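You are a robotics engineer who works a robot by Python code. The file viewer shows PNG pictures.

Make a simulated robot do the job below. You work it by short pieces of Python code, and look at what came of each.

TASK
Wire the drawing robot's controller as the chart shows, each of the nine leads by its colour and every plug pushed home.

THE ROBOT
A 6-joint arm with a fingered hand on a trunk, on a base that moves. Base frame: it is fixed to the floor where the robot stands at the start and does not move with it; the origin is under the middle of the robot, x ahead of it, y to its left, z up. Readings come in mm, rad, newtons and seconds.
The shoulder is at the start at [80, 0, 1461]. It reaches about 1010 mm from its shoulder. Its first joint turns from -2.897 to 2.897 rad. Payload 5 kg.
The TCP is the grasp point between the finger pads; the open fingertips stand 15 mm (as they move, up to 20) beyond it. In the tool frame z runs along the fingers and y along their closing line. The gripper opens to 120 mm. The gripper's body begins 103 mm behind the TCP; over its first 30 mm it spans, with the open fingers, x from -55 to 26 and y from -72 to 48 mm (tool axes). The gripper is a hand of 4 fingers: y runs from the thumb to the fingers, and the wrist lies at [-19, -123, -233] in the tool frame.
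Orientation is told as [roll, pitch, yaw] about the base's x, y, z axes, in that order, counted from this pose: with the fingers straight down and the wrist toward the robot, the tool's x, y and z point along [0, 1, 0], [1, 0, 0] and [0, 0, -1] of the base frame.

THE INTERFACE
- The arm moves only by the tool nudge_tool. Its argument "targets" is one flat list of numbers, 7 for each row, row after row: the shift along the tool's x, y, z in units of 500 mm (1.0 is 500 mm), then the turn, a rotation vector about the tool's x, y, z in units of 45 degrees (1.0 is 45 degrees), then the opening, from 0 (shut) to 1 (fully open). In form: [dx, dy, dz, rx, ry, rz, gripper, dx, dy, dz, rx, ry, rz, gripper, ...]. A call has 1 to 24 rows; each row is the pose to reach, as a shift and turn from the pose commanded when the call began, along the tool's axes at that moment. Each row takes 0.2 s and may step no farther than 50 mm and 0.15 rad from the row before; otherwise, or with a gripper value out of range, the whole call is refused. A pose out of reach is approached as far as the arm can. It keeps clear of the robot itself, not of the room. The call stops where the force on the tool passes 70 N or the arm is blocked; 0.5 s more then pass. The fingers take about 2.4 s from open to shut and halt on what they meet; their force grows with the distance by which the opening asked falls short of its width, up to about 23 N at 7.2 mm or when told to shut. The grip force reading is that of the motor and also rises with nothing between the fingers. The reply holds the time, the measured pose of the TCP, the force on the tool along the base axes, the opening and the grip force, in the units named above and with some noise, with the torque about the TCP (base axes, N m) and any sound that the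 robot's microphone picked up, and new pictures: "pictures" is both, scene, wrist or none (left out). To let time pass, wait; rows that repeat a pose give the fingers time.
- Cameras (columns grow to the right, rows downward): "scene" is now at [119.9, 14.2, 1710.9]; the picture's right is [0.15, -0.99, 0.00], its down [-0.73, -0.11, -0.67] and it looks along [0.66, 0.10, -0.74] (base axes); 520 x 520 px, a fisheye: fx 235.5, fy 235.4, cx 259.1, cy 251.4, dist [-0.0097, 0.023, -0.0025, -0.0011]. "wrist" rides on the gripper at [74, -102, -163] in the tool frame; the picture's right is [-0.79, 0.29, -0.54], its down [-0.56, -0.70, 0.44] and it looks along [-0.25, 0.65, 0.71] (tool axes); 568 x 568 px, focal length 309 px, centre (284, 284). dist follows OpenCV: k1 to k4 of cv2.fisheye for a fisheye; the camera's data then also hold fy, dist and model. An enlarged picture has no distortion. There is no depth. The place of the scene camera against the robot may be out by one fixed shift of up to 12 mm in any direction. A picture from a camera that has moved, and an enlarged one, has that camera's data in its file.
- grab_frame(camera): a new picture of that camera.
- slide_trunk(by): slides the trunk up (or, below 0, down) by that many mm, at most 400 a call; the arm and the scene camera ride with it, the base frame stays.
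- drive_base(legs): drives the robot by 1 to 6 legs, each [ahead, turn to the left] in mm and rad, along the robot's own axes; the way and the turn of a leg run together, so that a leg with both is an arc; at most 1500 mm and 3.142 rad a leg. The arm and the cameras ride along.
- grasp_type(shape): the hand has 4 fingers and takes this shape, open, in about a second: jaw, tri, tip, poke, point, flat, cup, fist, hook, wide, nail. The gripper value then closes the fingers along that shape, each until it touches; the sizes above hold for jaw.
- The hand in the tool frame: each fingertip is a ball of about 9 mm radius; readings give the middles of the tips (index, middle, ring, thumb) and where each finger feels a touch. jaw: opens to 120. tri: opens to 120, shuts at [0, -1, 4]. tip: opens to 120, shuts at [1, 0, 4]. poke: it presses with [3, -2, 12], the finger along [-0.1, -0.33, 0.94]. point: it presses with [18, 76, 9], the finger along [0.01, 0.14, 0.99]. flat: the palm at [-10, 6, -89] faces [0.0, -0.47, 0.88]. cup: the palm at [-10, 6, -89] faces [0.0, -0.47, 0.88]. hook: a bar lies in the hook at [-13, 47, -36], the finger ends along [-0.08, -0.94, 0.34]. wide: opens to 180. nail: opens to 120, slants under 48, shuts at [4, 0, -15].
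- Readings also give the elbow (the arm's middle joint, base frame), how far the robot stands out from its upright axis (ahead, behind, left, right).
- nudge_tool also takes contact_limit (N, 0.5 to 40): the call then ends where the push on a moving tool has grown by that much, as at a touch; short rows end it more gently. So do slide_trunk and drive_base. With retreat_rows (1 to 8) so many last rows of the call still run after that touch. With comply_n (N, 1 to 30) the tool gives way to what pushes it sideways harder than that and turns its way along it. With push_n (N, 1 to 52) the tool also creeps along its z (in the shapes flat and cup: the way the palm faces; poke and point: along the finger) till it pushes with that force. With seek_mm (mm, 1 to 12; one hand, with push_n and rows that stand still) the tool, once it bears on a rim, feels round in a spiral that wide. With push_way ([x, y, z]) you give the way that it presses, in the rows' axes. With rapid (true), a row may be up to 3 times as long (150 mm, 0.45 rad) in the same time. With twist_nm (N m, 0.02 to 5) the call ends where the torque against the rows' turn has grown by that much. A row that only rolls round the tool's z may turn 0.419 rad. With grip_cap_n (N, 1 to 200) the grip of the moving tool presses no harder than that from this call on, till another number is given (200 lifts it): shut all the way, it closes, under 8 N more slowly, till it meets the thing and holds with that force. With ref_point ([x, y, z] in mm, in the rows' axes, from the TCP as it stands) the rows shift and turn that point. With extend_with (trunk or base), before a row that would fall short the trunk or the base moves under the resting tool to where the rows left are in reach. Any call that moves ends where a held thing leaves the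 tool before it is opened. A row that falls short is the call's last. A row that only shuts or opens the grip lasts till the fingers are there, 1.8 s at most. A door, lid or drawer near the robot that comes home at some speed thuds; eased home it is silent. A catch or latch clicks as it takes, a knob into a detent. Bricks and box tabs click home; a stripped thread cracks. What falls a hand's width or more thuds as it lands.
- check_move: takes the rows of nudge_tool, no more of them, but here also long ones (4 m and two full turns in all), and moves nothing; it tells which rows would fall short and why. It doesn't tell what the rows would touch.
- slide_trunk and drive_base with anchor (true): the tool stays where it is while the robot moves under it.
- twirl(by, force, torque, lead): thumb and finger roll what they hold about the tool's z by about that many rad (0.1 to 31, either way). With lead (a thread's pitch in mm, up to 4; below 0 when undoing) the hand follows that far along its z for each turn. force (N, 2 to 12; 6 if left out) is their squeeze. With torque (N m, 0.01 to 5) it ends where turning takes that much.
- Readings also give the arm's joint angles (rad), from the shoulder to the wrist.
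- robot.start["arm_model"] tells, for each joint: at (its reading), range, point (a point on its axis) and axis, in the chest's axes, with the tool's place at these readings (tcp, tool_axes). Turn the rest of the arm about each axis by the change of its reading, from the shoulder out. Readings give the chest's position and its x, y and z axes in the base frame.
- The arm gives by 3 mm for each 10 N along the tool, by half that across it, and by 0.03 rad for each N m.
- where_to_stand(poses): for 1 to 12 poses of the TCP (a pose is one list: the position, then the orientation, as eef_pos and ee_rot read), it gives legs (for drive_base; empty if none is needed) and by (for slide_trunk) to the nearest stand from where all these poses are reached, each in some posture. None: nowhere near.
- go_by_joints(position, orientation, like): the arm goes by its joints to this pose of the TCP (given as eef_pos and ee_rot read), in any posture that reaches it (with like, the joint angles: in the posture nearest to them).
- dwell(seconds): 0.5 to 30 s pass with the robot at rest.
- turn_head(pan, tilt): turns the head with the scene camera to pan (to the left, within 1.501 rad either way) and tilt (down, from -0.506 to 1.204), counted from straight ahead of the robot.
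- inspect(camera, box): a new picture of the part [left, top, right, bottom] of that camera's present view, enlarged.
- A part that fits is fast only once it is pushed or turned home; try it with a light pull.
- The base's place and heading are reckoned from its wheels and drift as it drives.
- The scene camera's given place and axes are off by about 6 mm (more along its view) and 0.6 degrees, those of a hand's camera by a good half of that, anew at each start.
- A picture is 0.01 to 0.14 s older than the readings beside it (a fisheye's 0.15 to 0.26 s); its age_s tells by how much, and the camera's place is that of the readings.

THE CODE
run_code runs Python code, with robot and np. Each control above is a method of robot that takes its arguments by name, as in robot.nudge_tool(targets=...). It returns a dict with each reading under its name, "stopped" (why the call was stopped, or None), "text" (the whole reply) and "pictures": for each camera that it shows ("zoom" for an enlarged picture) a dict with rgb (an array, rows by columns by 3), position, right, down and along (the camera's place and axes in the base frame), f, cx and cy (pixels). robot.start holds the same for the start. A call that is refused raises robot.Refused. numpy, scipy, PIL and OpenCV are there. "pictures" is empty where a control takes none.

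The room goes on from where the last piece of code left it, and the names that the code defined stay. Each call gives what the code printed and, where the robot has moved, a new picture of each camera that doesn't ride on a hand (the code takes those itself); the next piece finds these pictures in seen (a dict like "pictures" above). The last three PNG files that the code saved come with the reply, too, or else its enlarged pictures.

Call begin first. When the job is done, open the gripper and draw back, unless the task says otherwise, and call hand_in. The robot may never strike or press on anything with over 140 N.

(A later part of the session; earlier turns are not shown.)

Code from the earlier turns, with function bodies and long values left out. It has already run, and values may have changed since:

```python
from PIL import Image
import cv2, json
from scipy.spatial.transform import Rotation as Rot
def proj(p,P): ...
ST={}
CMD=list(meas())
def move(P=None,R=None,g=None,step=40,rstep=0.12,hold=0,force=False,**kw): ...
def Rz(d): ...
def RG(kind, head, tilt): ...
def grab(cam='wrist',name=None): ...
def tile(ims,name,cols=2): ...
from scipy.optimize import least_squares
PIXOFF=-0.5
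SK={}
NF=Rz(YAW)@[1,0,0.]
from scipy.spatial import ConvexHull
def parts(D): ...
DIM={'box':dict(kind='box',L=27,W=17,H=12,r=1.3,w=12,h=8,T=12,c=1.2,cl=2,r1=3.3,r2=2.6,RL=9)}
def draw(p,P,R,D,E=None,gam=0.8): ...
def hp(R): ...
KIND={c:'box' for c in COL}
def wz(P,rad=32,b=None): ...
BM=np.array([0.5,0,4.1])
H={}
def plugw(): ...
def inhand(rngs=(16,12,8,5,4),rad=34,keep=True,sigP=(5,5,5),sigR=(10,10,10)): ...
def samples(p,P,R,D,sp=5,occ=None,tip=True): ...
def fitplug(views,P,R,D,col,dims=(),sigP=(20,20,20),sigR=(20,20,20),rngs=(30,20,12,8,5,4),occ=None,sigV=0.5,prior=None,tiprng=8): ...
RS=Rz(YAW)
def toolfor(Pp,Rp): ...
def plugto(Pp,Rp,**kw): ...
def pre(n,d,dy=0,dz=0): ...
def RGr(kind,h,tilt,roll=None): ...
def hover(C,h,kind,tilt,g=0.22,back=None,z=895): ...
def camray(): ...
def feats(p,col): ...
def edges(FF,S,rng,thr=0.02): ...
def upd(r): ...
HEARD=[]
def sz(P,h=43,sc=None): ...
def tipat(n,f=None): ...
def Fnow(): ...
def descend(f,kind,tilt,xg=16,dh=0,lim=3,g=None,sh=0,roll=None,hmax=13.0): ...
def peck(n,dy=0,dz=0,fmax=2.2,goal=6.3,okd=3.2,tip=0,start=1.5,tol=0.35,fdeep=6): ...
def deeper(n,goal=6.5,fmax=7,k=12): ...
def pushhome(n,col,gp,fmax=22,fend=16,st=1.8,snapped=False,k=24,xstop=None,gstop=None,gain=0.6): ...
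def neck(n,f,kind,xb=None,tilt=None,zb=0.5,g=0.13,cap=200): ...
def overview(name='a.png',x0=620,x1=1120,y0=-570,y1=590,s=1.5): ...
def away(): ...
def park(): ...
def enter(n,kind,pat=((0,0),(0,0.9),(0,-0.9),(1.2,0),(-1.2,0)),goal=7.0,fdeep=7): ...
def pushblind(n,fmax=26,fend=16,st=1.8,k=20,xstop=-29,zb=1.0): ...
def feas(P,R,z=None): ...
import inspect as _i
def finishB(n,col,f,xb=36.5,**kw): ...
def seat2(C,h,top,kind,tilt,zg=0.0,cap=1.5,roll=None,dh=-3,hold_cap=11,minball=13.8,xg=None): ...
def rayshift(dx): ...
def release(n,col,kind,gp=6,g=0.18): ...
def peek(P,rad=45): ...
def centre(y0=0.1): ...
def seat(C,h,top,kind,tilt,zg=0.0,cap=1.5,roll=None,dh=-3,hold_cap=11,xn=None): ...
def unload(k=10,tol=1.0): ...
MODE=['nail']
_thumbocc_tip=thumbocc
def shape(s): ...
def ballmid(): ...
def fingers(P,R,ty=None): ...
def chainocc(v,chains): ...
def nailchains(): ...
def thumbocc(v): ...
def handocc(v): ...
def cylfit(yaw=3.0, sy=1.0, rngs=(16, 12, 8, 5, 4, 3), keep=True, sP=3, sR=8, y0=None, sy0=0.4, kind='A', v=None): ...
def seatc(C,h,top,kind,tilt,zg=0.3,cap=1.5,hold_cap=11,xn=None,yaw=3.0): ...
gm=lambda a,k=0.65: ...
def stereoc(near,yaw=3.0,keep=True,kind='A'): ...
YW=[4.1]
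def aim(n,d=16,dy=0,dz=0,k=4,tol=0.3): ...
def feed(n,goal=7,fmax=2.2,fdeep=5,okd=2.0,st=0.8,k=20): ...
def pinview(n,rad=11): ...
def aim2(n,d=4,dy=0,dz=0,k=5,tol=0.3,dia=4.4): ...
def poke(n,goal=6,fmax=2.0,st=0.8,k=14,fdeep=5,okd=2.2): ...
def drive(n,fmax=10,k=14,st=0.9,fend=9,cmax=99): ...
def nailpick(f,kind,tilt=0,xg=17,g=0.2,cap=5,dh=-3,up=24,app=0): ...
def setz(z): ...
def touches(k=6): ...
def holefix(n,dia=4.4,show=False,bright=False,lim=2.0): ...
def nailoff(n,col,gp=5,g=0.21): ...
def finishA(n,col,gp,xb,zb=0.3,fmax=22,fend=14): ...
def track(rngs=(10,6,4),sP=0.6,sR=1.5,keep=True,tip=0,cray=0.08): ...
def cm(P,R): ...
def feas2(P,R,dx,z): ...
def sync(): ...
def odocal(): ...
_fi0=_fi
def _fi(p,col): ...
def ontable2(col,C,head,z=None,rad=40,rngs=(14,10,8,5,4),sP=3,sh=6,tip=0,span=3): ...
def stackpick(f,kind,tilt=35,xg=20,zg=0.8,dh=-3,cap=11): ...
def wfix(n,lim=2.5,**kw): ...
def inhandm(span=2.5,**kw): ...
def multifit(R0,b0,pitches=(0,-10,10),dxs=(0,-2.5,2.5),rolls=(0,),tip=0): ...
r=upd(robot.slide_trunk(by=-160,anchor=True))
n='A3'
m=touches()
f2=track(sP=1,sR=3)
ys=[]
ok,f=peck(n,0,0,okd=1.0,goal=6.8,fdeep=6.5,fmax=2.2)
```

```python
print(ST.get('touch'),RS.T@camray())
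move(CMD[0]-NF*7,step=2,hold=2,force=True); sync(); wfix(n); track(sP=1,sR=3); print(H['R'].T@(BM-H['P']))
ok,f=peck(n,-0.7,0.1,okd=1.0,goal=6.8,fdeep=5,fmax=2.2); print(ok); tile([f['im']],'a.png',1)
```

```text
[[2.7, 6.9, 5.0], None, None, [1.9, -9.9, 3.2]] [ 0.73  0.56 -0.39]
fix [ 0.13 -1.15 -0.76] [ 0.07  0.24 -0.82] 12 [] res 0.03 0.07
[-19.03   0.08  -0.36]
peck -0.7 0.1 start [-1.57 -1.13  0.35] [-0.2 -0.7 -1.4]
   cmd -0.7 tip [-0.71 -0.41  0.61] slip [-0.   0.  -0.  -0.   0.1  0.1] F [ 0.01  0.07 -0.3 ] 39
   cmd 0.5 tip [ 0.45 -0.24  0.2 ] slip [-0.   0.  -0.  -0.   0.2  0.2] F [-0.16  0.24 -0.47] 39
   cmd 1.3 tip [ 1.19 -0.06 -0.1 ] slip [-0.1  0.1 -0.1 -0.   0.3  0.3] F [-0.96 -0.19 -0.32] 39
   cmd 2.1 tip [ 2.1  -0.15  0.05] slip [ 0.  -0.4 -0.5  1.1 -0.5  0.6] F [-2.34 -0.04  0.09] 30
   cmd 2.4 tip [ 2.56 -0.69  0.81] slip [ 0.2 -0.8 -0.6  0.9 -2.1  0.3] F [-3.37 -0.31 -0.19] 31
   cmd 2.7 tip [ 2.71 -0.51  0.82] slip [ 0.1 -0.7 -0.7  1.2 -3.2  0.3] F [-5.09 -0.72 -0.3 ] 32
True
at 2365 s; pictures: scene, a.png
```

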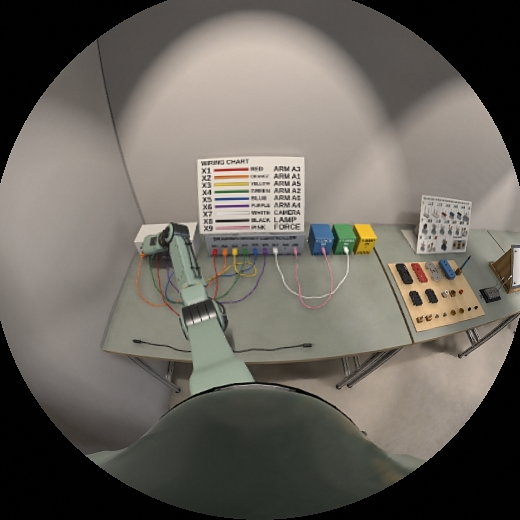

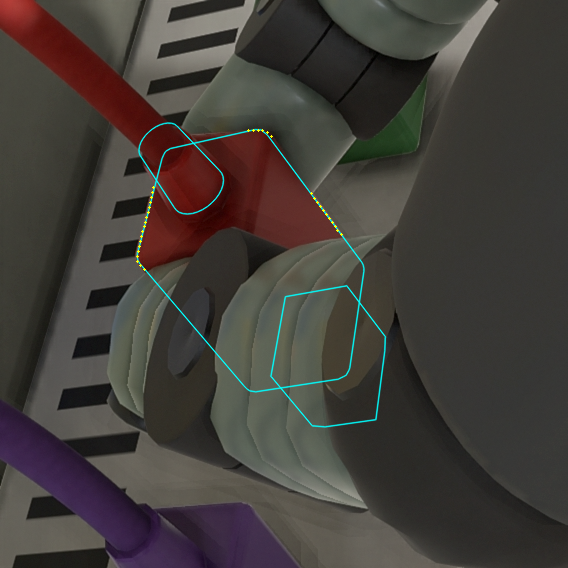

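```python
move(CMD[0]-NF*14,step=3,hold=3,force=True); sync(); wfix(n); m=touches()
P,R=plugw(); v=wz(P-R[:,0]*16,20); f=inhand(sigP=(2,2,2),sigR=(8,6,4),keep=False)
tile([gm(v['rgb'],0.6),gm(draw(v,f['P'],f['R'],DIM['box']),0.6),gm(draw(v,P,R,DIM['box']),0.6)],'a.png',3)
```

```text
fix [-0.02 -0.93 -0.13] [-0.3   0.04 -0.18] 7 [] res 0.04 0.07
touch [1.9 7.2 5.1] [ 1.1 -8.8  4. ] tips [ 3.  11.6  4.5] [  0.4 -14.9   3.4] gf 5.1 6
in hand: hpr [ 2.  -0.4  0.4] ball in plug [-18.02   1.29  -0.34] change [-1.01 -1.07  0.16  1.7  -0.46  0.38] fit 45 47 0.18
at 2369 s; pictures: scene, a.png
```

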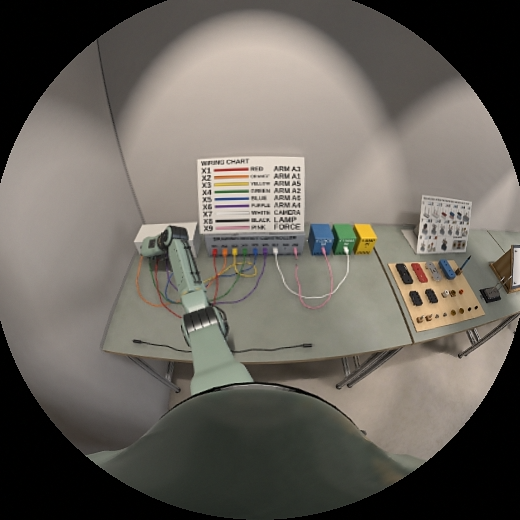

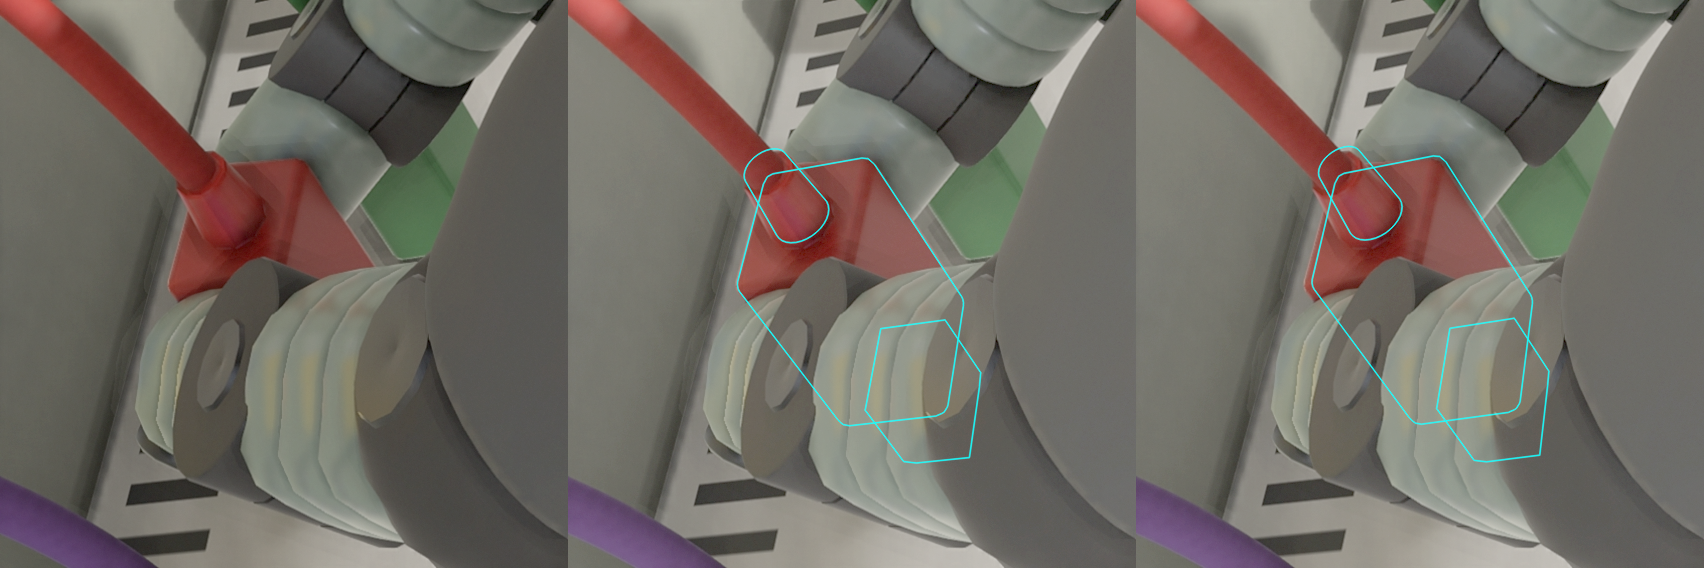

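```python
vs=[wz(P-R[:,0]*22,15) for i in range(4)]; v=dict(vs[0]); im=np.mean([np.asarray(a['rgb']).astype(np.float32) for a in vs],0); v['rgb']=im.astype(np.uint8)
lg=np.log(cv2.GaussianBlur(im,(0,0),1.5)+6); red=lg[...,0]-lg[...,1]; L=lg[...,0]
def nrm(a,lo=1,hi=99): l,h=np.percentile(a,[lo,hi]); return np.dstack([np.clip((a-l)/(h-l)*255,0,255).astype(np.uint8)]*3)
gl=np.hypot(*np.gradient(cv2.GaussianBlur(L,(0,0),2)))
tile([gm(np.clip(im*1.6,0,255).astype(np.uint8),0.8),nrm(red),nrm(gl,1,93)],'a.png',3)
```

```text
at 2369 s; pictures: a.png
```

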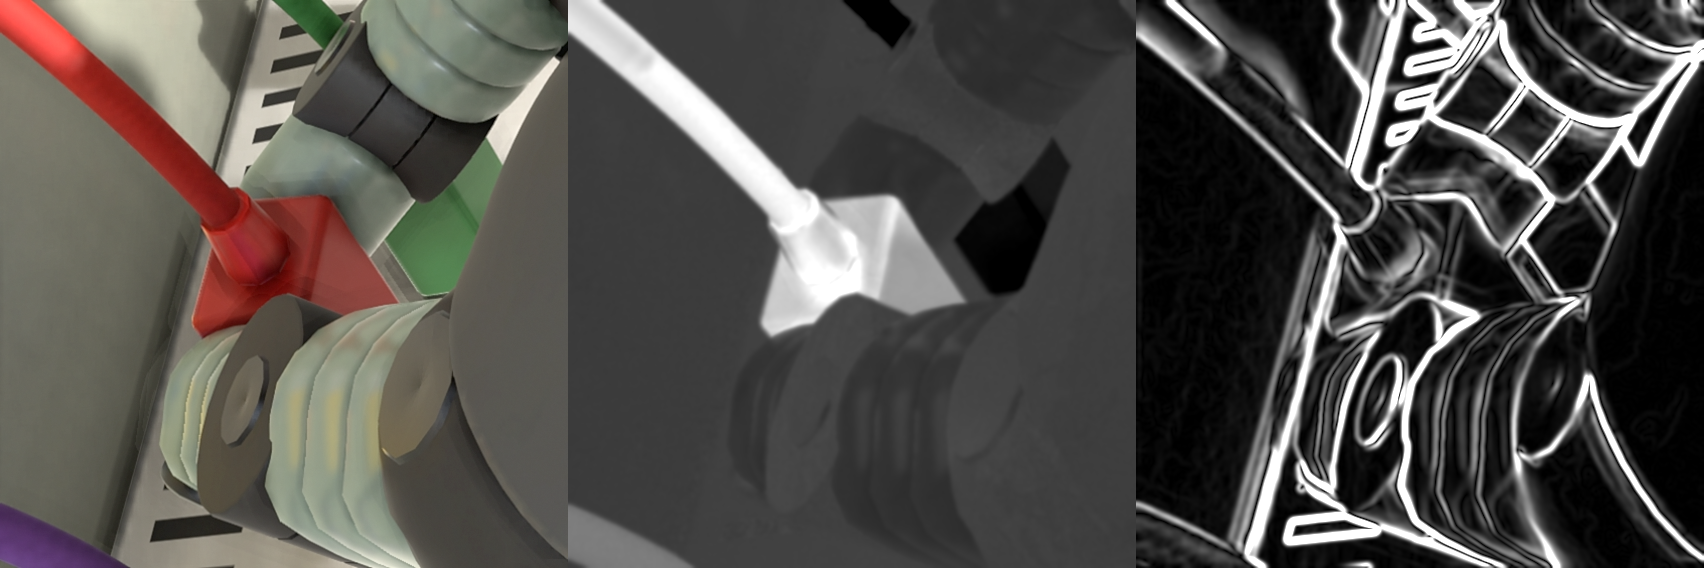

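```python
def hulld(v,X,U):
    u=proj(v,X)+PIXOFF; e=ConvexHull(u).equations; return (U@e[:,:2].T+e[:,2]).max(1)
def segpts(F,a,b,k=None,rng=7):
    a=np.array(a,float);b=np.array(b,float); l=np.linalg.norm(b-a); t=(b-a)/l; nn=np.array([t[1],-t[0]]); out=[]
    for s in np.arange(0,l+.1,3):
        q=a+t*s+np.arange(-rng,rng+.01,.25)[:,None]*nn; p_=cv2.remap(F.astype(np.float32),q[:,0:1].astype(np.float32),q[:,1:2].astype(np.float32),cv2.INTER_LINEAR)[:,0]
        g_=np.abs(np.gradient(p_)); w=np.maximum(g_-0.5*g_.max(),0); out.append((q*w[:,None]).sum(0)/w.sum())
    return np.array(out)
Fr=_fi0(v,'red'); D=DIM['box']
UB=np.vstack([segpts(Fr,(262,201),(320,196)),segpts(Fr,(324,196),(331,201)),segpts(Fr,(334,204),(390,293)),segpts(Fr,(210,262),(195,318)),segpts(Fr,(194,322),(200,333))])
def manfit(v,UB,P,R,sy=0.5,yb=0.7,sR=(10,10,10)):
    C0=np.array([-19,0,0.]); ps=parts(D)
    def un(x): R2=R@Rot.from_rotvec(np.radians(x[3:6])).as_matrix(); return P+R@C0+R@x[:3]-R2@C0,R2
    def res(x):
        P2,R2=un(x); b=R2.T@(CMD[0]+CMD[1]@BM-P2)
        return np.r_[hulld(v,ps[0]@R2.T+P2,UB)/0.6,(b[1]-yb)/sy,x[3:6]/sR]
    s=least_squares(res,np.zeros(6),loss='soft_l1'); P2,R2=un(s.x); print('man',hp(RS.T@R2),R2.T@(CMD[0]+CMD[1]@BM-P2),'rms',np.sqrt(np.mean((s.fun[:len(UB)]*.6)**2)).round(2),np.sqrt(np.diag(np.linalg.pinv(s.jac.T@s.jac))).round(2),'tip',RS.T@(P2+R2[:,0]*D['T']-SK[n])); return P2,R2
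print('was',hp(RS.T@R),tipat(n)); P2,R2=manfit(v,UB,P,R,yb=0.5)
o=draw(v,P2,R2,D,gam=0.55)
for u in UB: cv2.circle(o,(int(round(u[0])),int(round(u[1]))),1,(255,255,0),-1)
Image.fromarray(cv2.resize(o[150:480,150:480],(990,990),interpolation=cv2.INTER_CUBIC)).save('a.png')
```

```text
was [ 0.  -0.8 -1.3] [-9.22  1.25 -0.44]
man [ 5.5 -3.9  2.5] [-18.75   0.07   0.58] rms 0.4 [0.32 0.32 0.21 0.29 0.4  0.56] tip [-9.76  4.39 -2.87]
at 2369 s; pictures: a.png
```

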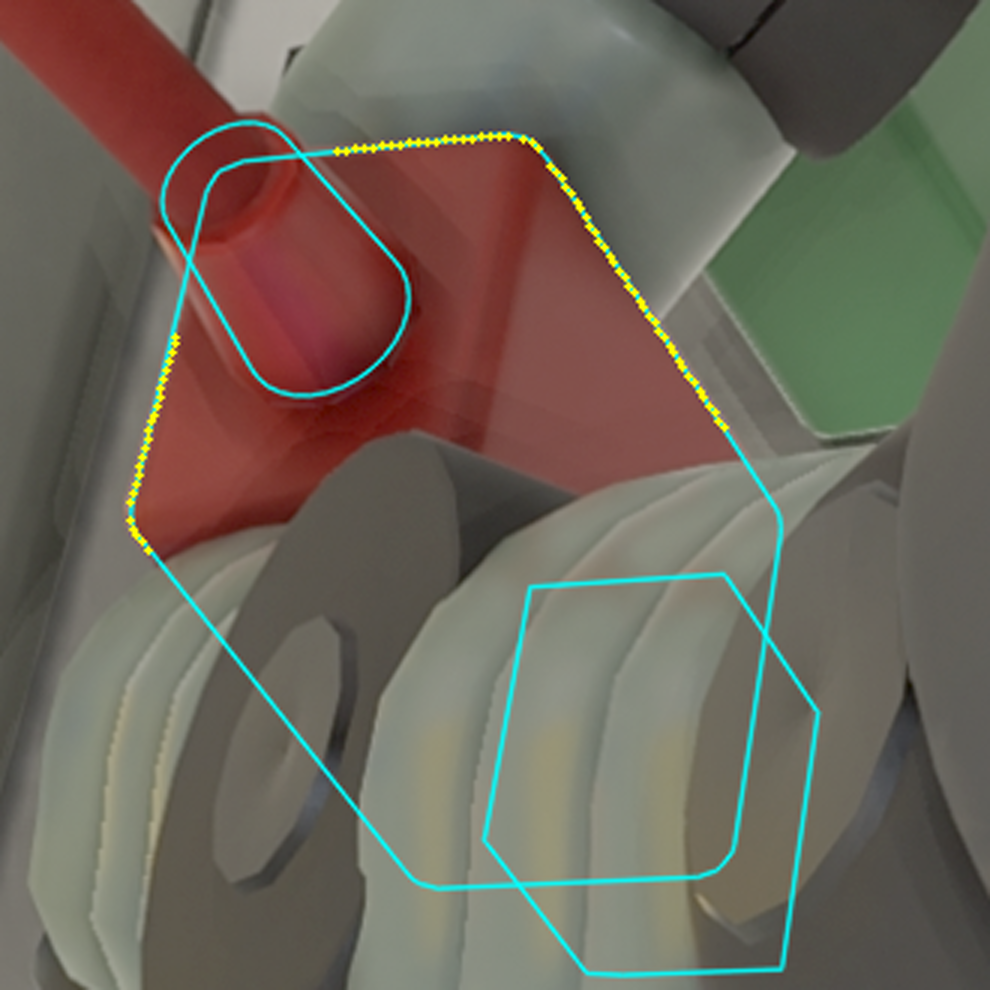

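```python
H.update(P=CMD[1].T@(P2-CMD[0]),R=CMD[1].T@R2); print(np.degrees(np.arcsin(-H['R'][1,0])))
f=inhand(rngs=(6,5,4),sigP=(2,2,2),sigR=(6,6,6),keep=False); print(hp(RS.T@f['R']),f['sd'])
sc=grab('scene'); s_=sz(plugw()[0],30,sc)
tile([f['im'],gm(s_['rgb'])],'a.png')
```

```text
-4.038101847967241
in hand: hpr [ 3. -1.  1.] ball in plug [-18.22   1.    -0.12] change [-0.63 -1.21  0.94 -1.38 -2.98 -4.06] fit 44 44 0.18
[ 1.3 -1.   1. ] [0.55 0.56 0.43 0.71 0.97 1.35]
at 2369 s; pictures: a.png
```

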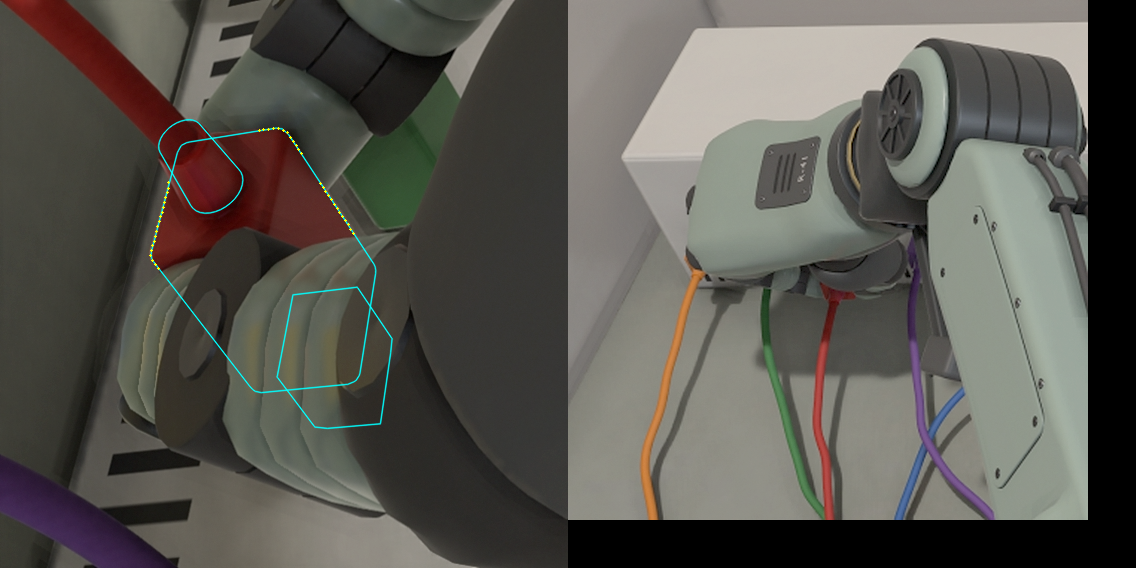

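```python
v=f['v']; P,R=plugw()
S=samples(v,P,R,D,occ=None,tip=False); S2=samples(v,P,R,D,occ=thumbocc(v),tip=False); S3,U3=edges(feats(v,'red'),S2,4)
o=draw(v,P,R,D)
for s in S2: cv2.circle(o,(int(s[4]),int(s[5])),2,(0,0,255),-1)
for u in U3: cv2.circle(o,(int(u[0]),int(u[1])),1,(255,255,0),-1)
Image.fromarray(cv2.resize(o[90:420,100:430],(990,990),interpolation=cv2.INTER_CUBIC)).save('a.png')
```

```text
at 2369 s; pictures: a.png
```

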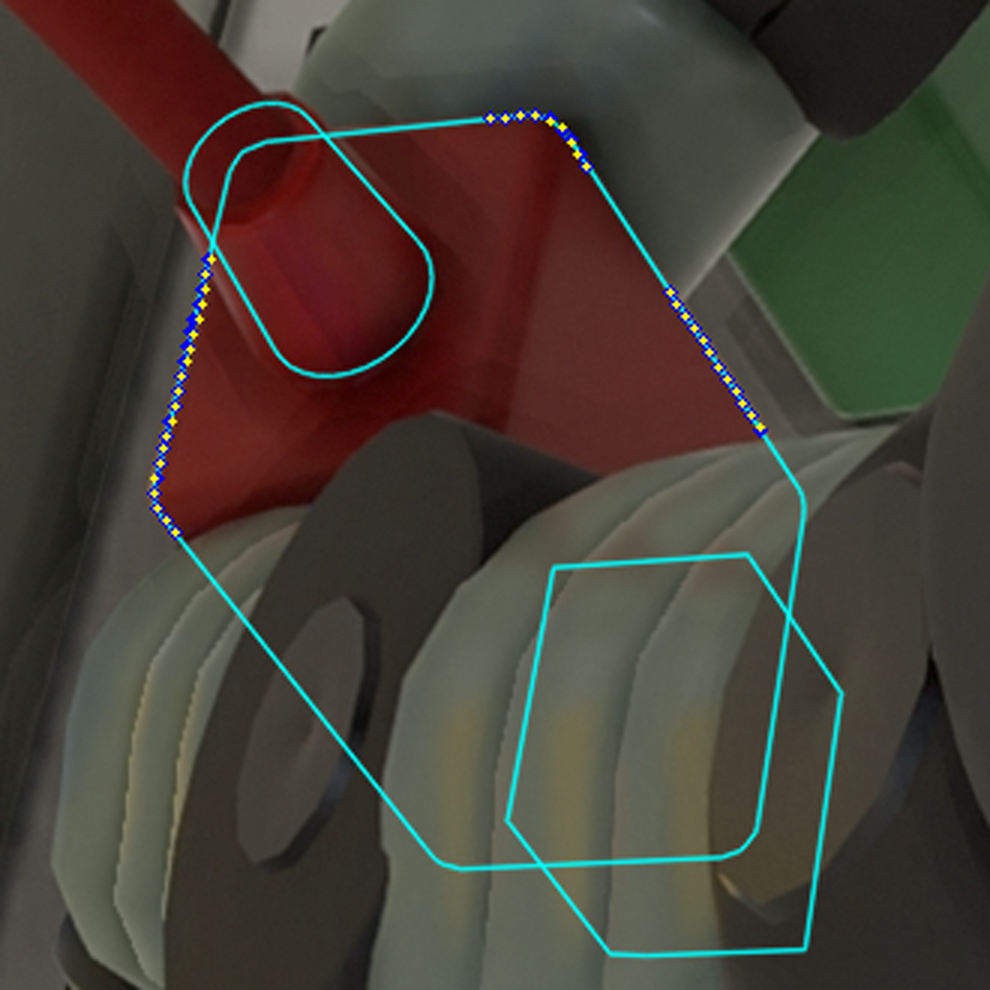

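```python
def thumbocc(v):
    if MODE[0]!='tip': return chainocc(v,nailchains())
    ft=ST['fingertips']; old=ft[0]
    if H.get('col') and KIND[H['col']]=='box' and ST.get('touch') and ST['touch'][0]: ST['fingertips']=[[old[0],max(old[1],19.0),old[2]]]+list(ft[1:])
    try: return _thumbocc_tip(v)
    finally: ST['fingertips']=ft
for i in range(3):
    f=inhand(rngs=(8,6,5,4),sigP=(2,2,2),sigR=(8,8,8),keep=(i==2)); print(hp(RS.T@f['R']),np.degrees(np.arcsin(-(CMD[1].T@f['R'][:,0])[1])))
tile([f['im']],'a.png',1)
```

```text
in hand: hpr [ 6.9 -3.6  2.3] ball in plug [-18.78   0.08   0.57] change [ 0.03 -0.02  0.03 -0.23 -0.27 -0.21] fit 54 60 0.24
[ 5.2 -3.6  2.3] -3.8579421137843446
in hand: hpr [ 6.9 -3.7  2.3] ball in plug [-18.77   0.08   0.57] change [ 0.02 -0.02  0.02 -0.18 -0.21 -0.17] fit 54 60 0.25
[ 5.3 -3.7  2.3] -3.891610916140067
in hand: hpr [ 6.9 -3.6  2.3] ball in plug [-18.8    0.06   0.58] change [ 0.05 -0.01  0.01 -0.16 -0.24 -0.22] fit 55 60 0.25
[ 5.2 -3.6  2.3] -3.844303409898705
at 2369 s; pictures: a.png
```

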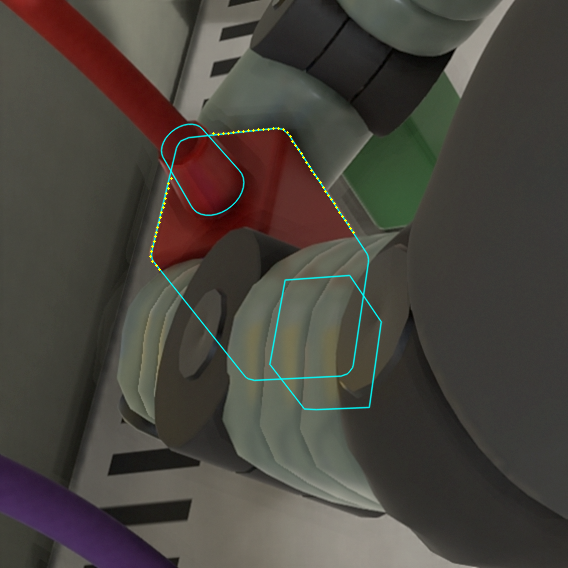

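```python
plugto(pre(n,10),RS,step=3,rstep=0.04,hold=3); sync(); wfix(n); m=touches(); f=inhand(rngs=(8,6,5,4),sigP=(2,2,2),sigR=(6,6,6)); centre(-(m[1]+m[4])/2-0.3); YW[0]=float(np.degrees(np.arcsin(-H['R'][1,0]))); print(YW)
ok,f=peck(n,0,0,okd=1.0,goal=6.8,fdeep=5.5,fmax=2.2); print(ok); tile([f['im']],'a.png',1)
```

```text
fix [-0.55 -0.19 -0.63] [-0.7   0.32  0.45] 10 [] res 0.06 0.13
touch [2.1 7.6 5.1] [ 1.1 -9.2  4.1] tips [ 2.9 12.2  4.9] [  0.1 -14.8   3.8] gf 5.0 6
in hand: hpr [ 2.2  0.5 -0.9] ball in plug [-19.4   -0.49   0.58] change [ 0.6   0.59  0.02 -1.18 -0.31  0.6 ] fit 52 59 0.28
centred by -2.1 [-17.73   0.53  -0.25]
[-4.477434567093173]
peck 0 0 start [-1.86  0.18  0.25] [ 0. -0.  0.]
   cmd -0.7 tip [-0.72  0.21  0.06] slip [ 0.   0.   0.   0.1 -0.1 -0.1] F [-0.09 -0.11 -0.24] 50
   cmd 0.3 tip [0.34 0.15 0.94] slip [ 0.  -0.   0.   0.1 -0.3 -0.3] F [ 0.06 -0.19  0.12] 50
   cmd 1.5 tip [ 1.37  0.87 -0.35] slip [-0.1 -0.  -0.3  0.8  1.3 -0.6] F [-0.42 -0.74 -0.05] 47
   cmd 2.1 tip [ 1.99  0.26 -0.06] slip [-0.1  0.  -0.4  0.8  2.3 -0.4] F [-1.14 -0.42 -0.45] 49
   cmd 2.8 tip [ 2.57  0.55 -0.29] slip [-0.2  0.3 -0.3  0.5  2.7 -0.7] F [-1.41 -0.03 -0.57] 49
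   cmd 3.3 tip [ 2.92  0.27 -0.19] slip [-0.4  0.5 -0.2 -1.   2.4 -0.5] F [-2.39  0.39 -0.48] 38
   cmd 3.7 tip [ 3.36  0.57 -0.54] slip [-0.4  0.4 -0.3 -0.2  1.7 -0.8] F [-3.21  0.24 -0.34] 38
   cmd 4.2 tip [ 3.74  0.82 -0.67] slip [-0.5  0.5 -0.5 -0.2  2.8 -0.7] F [-4.46 -0.12 -0.74] 39
   cmd 4.6 tip [ 4.11  0.65 -0.65] slip [-0.5  0.5 -0.4  0.1  1.3 -1.1] F [-5.05  0.4  -0.51] 41
   cmd 6.8 tip [ 6.64 -0.01 -0.15] slip [-0.1  0.2 -0.1 -1.1  1.3 -0.4] F [-4.13  0.07 -0.82] 43
   cmd 6.9 tip [ 6.77  0.18 -0.3 ] slip [-0.2  0.2 -0.2 -1.1  1.6 -0.4] F [-5.03 -0.2  -0.94] 42
   cmd 7.5 tip [ 7.28  0.31 -0.38] slip [-0.2  0.3 -0.2 -1.   1.3 -0.5] F [-5.95 -0.21 -1.07] 42
True
at 2391 s; pictures: scene, a.png
```

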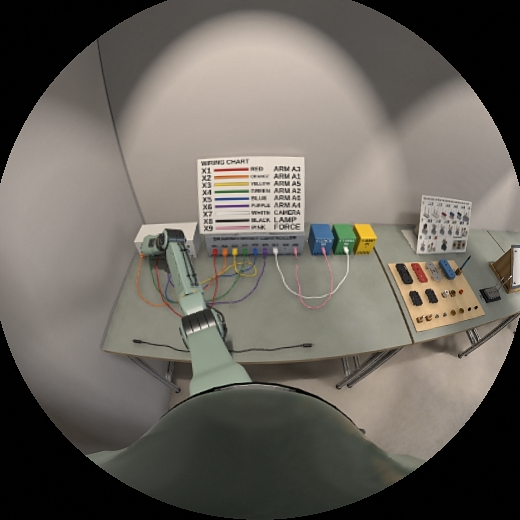

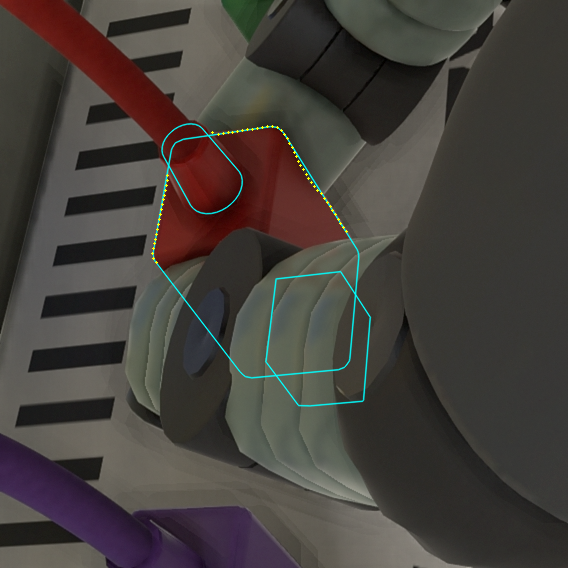

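```python
print(ST.get('touch'),Fnow()); f=release(n,'red','B',6,g=0.16); tile([f['im'],gm(grab('wrist')['rgb'])],'a.png')
```

```text
[[1.7, 7.6, 5.5], None, None, [1.7, -9.4, 4.0]] [-5.95 -0.21 -1.07]
unloaded [-0.72, 0.42, -0.37]
open [1.7, 18.2, 5.7] [-0.4, -19.4, 3.9] [None, None, None, [-5.4, -33.1, -7.0]] [-0.41  0.43  0.16]
CHECK A3 red gap 4.7 [ 0.65 -0.55] [ 0.8 -0.9 -0.8] 99 104
at 2397 s; pictures: scene, a.png
```

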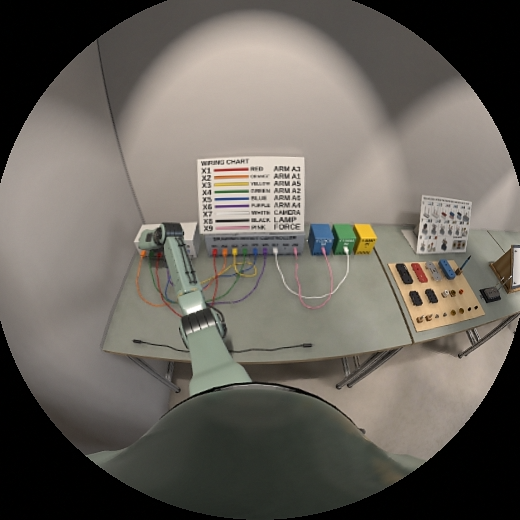

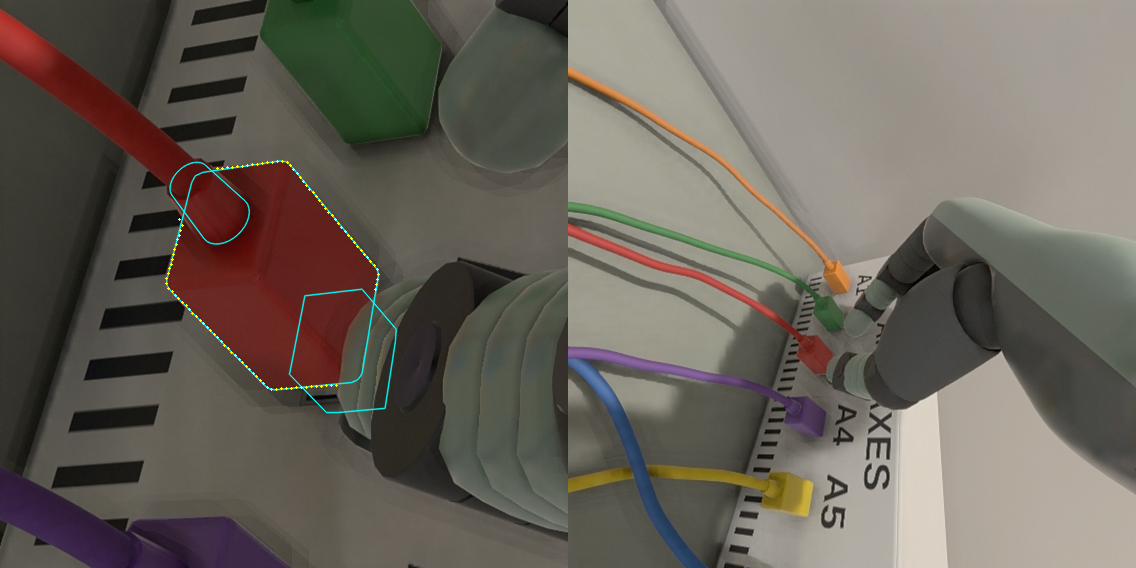

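```python
H.clear(); f=finishB(n,'red',f,fmax=20); tile([f['im'],gm(grab('wrist')['rgb'])],'a.png'); print(HEARD[-2:])
```

```text
neck [4.3, 6.7, 5.0] [-0.6, -10.6, 3.4] [[2.1, 2.6, 4.7], None, None, [-1.2, -4.1, 4.7]] [-1.77 -0.83  0.09] 22.7
  tips [-43.   -0.6   0.7] F [-1.77 -0.83  0.09] [4.3 6.7 5. ] [ -0.6 -10.6   3.4]
  tips [-42.5   0.2   1.1] F [-6.41 -1.98 -0.74] [4.3 6.7 5. ] [ -0.6 -10.6   3.4]
  tips [-41.8   0.1   0.4] F [-7.95 -1.62 -0.14] [4.3 6.7 5. ] [ -0.6 -10.6   3.4]
  tips [-41.1   0.1   0.6] F [-9.99 -1.93  0.16] [4.3 6.7 5. ] [ -0.6 -10.6   3.4]
  tips [-39.9   0.2   1.7] F [-12.35  -2.31  -0.09] [4.3 6.7 5. ] [ -0.6 -10.6   3.4]
  >> HEARD snap at 2405.8
  tips [-36.3   0.1   0.8] F [-9.67 -2.    0.14] [4.3 6.7 5. ] [ -0.6 -10.6   3.4]
  tips [-36.    0.2   0.6] F [-12.11  -3.02  -0.08] [4.3 6.7 5. ] [ -0.6 -10.6   3.4]
  tips [-35.6  -0.2   0.1] F [-15.15  -3.12  -0.18] [4.3 6.7 5. ] [  0.6 -11.    3.1]
  tips [-35.2  -0.2   0.4] F [-16.91  -3.65   0.05] [4.3 6.7 5. ] [  0.6 -11.    3.1]
unloaded [-0.2, -0.44, -0.33]
CHECK A3 red gap -0.9 [ 0.71 -0.29] [ 0.1 -1.5 -0.7] 68 78
snapped True
[(2257.8, 'snap'), (2405.8, 'snap')]
at 2421 s; pictures: scene, a.png
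```

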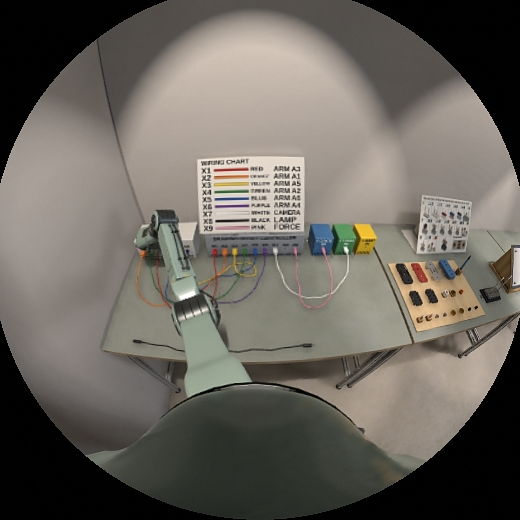

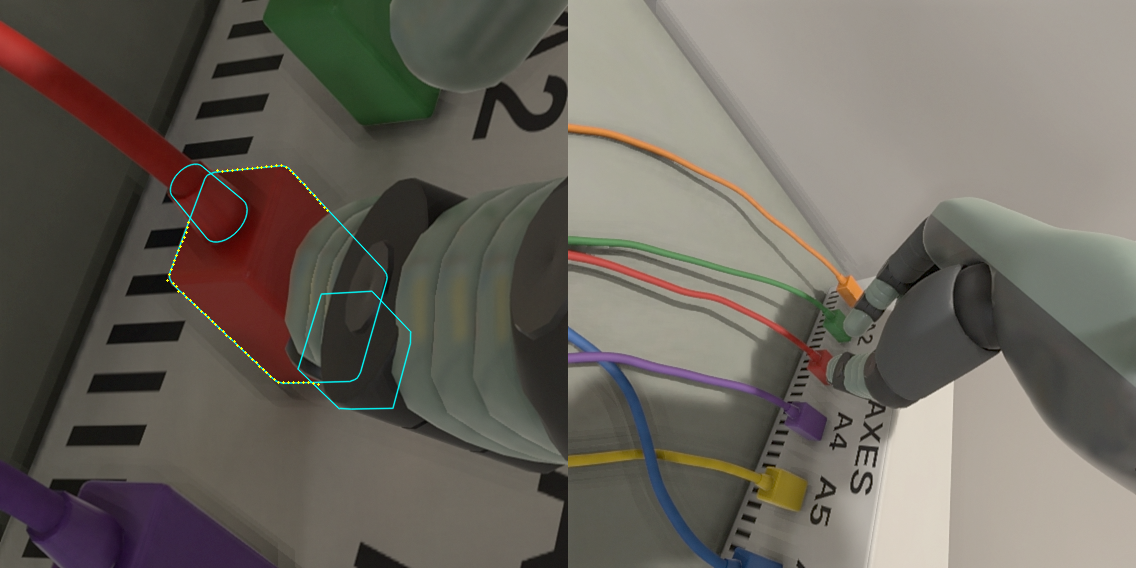

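```python
move(CMD[0]+[-30,-10,20]); away(); r=upd(robot.slide_trunk(by=50)); sync(); print(r['chest position']); move([780,-640,990],RG('A',60,20),hold=2); sync(); overview();
```

```text
[266.6, -1.5, 1381.8]
at 2434 s; pictures: scene, a.png
```

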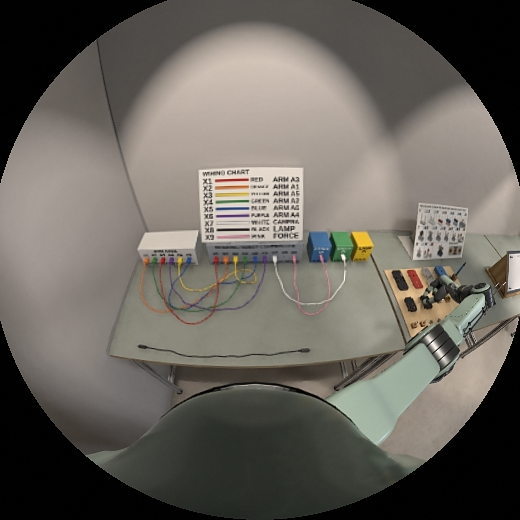

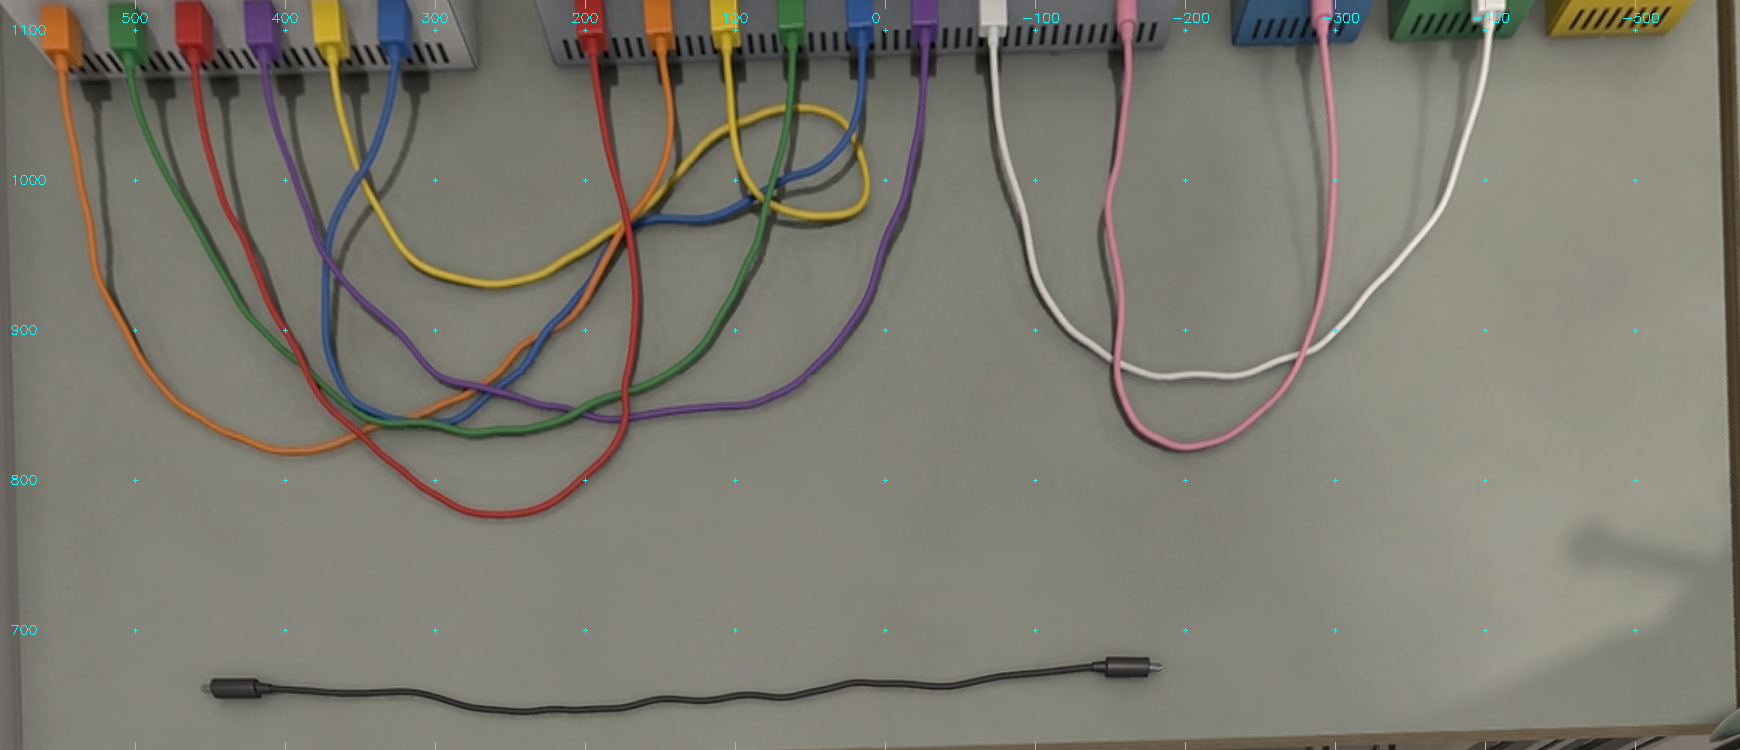

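```python
print([feas2([661,428,848],RGr('A',87,t,0),0,z) for t in (16,26) for z in (1382,1440)])
move([850,0,980],RG('A',90,5),hold=1); shape('nail'); move(g=0.19,hold=10); print(ST['fingertips'])
move([760,380,950],RG('A',90,15))
r=hover((661,433),88,'A',20,g=0.19,z=885,back=38); print(r['stopped']); f1=ontable2('black',(660.5,432.5),90,tip=5); va=wz(f1['C']+f1['R'][:,0]*3,27)
r=hover((661,433),60,'A',5,g=0.19,z=880,back=42); vb=wz(f1['C']+f1['R'][:,0]*3,27)
tile([gm(draw(va,f1['P'],f1['R'],DIM['black']),.7),gm(va['rgb'],.55),gm(vb['rgb'],.55)],'a.png',3)
```

```text
[(1.87, 0.58, -1), (1.72, 0.73, -1), (1.92, 0.65, -1), (1.77, 0.8, -1)]
[[4.1, 20.4, -15.3], [-12.4, -4.7, -56.1], [-33.4, -8.4, -64.7], [2.7, -22.3, -16.2]]
None
black centre [661.56 430.42 855.81] hpr [90.7  0.4 -0. ] fit 96 128 0.62
at 2450 s; pictures: scene, a.png
```

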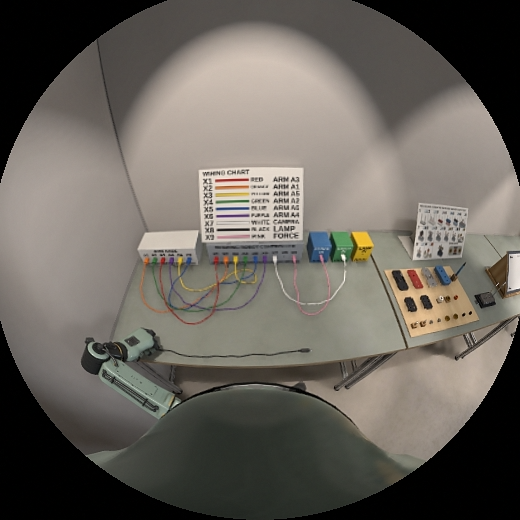

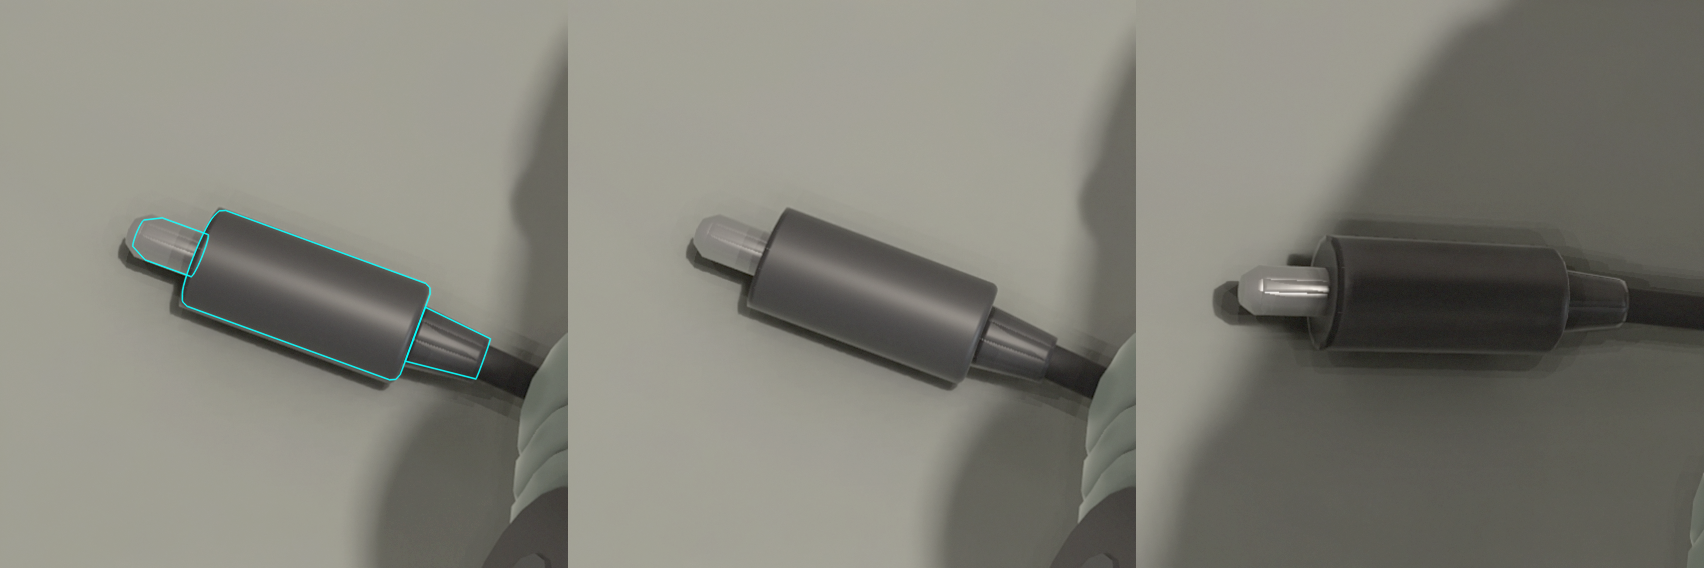

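```python
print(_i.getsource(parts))
D0=dict(DIM['black']); D0.update(T=8.9,r1=4.0,r2=2.9,RL=8.8,c=1.3,cl=1.6)
f=fitplug([va,vb],f1['P'],f1['R'],D0,'black',dims=('L','W','T','w'),sigP=(3,3,1),sigR=(.01,1,4),rngs=(10,8,5,4,3),sigV=0.5,tiprng=8)
print({k:round(float(x),2) for k,x in f['D'].items() if k!='kind'},f['P'],hp(f['R']),f['o'],f['good'],f['n'],f['sd'][6:10])
ims=[]
for i,v in enumerate((va,vb)):
    o=draw(v,f['P']+f['o'][i],f['R'],f['D'],f['E'][i],gam=0.55); ims.append(cv2.resize(o[150:430,80:510],(860,560),interpolation=cv2.INTER_CUBIC))
tile(ims,'a.png')
```

```text
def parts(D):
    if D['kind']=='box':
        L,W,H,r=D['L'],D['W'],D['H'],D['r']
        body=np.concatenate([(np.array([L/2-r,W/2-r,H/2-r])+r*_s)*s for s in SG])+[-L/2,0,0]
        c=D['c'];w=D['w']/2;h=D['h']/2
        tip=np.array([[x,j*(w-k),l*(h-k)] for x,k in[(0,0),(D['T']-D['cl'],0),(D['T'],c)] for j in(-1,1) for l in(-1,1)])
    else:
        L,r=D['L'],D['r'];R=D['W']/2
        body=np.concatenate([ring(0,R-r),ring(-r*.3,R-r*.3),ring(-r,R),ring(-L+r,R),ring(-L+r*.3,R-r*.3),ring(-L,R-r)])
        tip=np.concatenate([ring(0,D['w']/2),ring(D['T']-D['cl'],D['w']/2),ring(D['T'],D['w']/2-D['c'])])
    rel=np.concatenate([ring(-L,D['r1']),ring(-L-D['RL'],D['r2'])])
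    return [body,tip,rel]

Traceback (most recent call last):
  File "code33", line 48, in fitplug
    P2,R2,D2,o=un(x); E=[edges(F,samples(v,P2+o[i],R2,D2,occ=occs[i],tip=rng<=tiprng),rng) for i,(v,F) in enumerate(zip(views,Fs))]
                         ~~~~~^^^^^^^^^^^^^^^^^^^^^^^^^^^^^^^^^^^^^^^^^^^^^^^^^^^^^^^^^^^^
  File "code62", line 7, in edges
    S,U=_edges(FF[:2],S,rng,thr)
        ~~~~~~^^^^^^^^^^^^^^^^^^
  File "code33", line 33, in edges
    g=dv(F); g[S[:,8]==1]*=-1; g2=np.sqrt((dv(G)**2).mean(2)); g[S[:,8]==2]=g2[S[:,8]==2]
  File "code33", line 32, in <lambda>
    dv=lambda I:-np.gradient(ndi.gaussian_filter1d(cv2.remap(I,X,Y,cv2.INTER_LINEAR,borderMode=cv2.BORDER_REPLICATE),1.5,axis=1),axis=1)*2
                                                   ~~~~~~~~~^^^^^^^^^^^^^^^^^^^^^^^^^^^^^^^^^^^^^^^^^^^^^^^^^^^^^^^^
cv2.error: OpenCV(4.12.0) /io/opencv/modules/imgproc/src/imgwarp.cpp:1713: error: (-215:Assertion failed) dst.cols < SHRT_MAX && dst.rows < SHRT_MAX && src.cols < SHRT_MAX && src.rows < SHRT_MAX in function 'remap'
at 2450 s; pictures: none, as the robot has not moved
```

```python
DIM['black'].update(W=12.6,H=12.6,L=28.4,T=8.8,r1=3.9,r2=2.85,RL=8.8,c=1.3,cl=1.7)
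r=hover((661,431),88,'A',22,g=0.19,z=880,back=36); f1=ontable2('black',f1['C'],90.5,tip=5,span=1.5)
YW[0]=None; ims=nailpick(f1,'A',20,xg=19,g=0.19); tile([gm(f1['im'],.7)]+ims,'a.png',2)
```

```text
black centre [660.76 430.33 855.94] hpr [90.6  0.5 -0. ] fit 84 130 0.54
STOPPED: stopped in row 8: the force on the tool changed by as much a
ball height 12.0 [None, None, None, [-1.8, -13.9, -4.9]] [0.3, 1.1, 0.5]
shut 6.9 4.5 [6.2, 11.0, -14.5] [2.9, -15.8, -18.0] [[4.7, 3.5, -13.4], None, None, [1.1, -7.7, -12.0]] [-0.7, -0.4, 2.8] 10.8
lifted 6.0 5.2 [6.2, 11.0, -14.5] [2.9, -15.8, -18.0] [[4.5, 4.0, -13.4], None, None, [2.9, -7.5, -13.5]]
at 2460 s; pictures: scene, a.png
```

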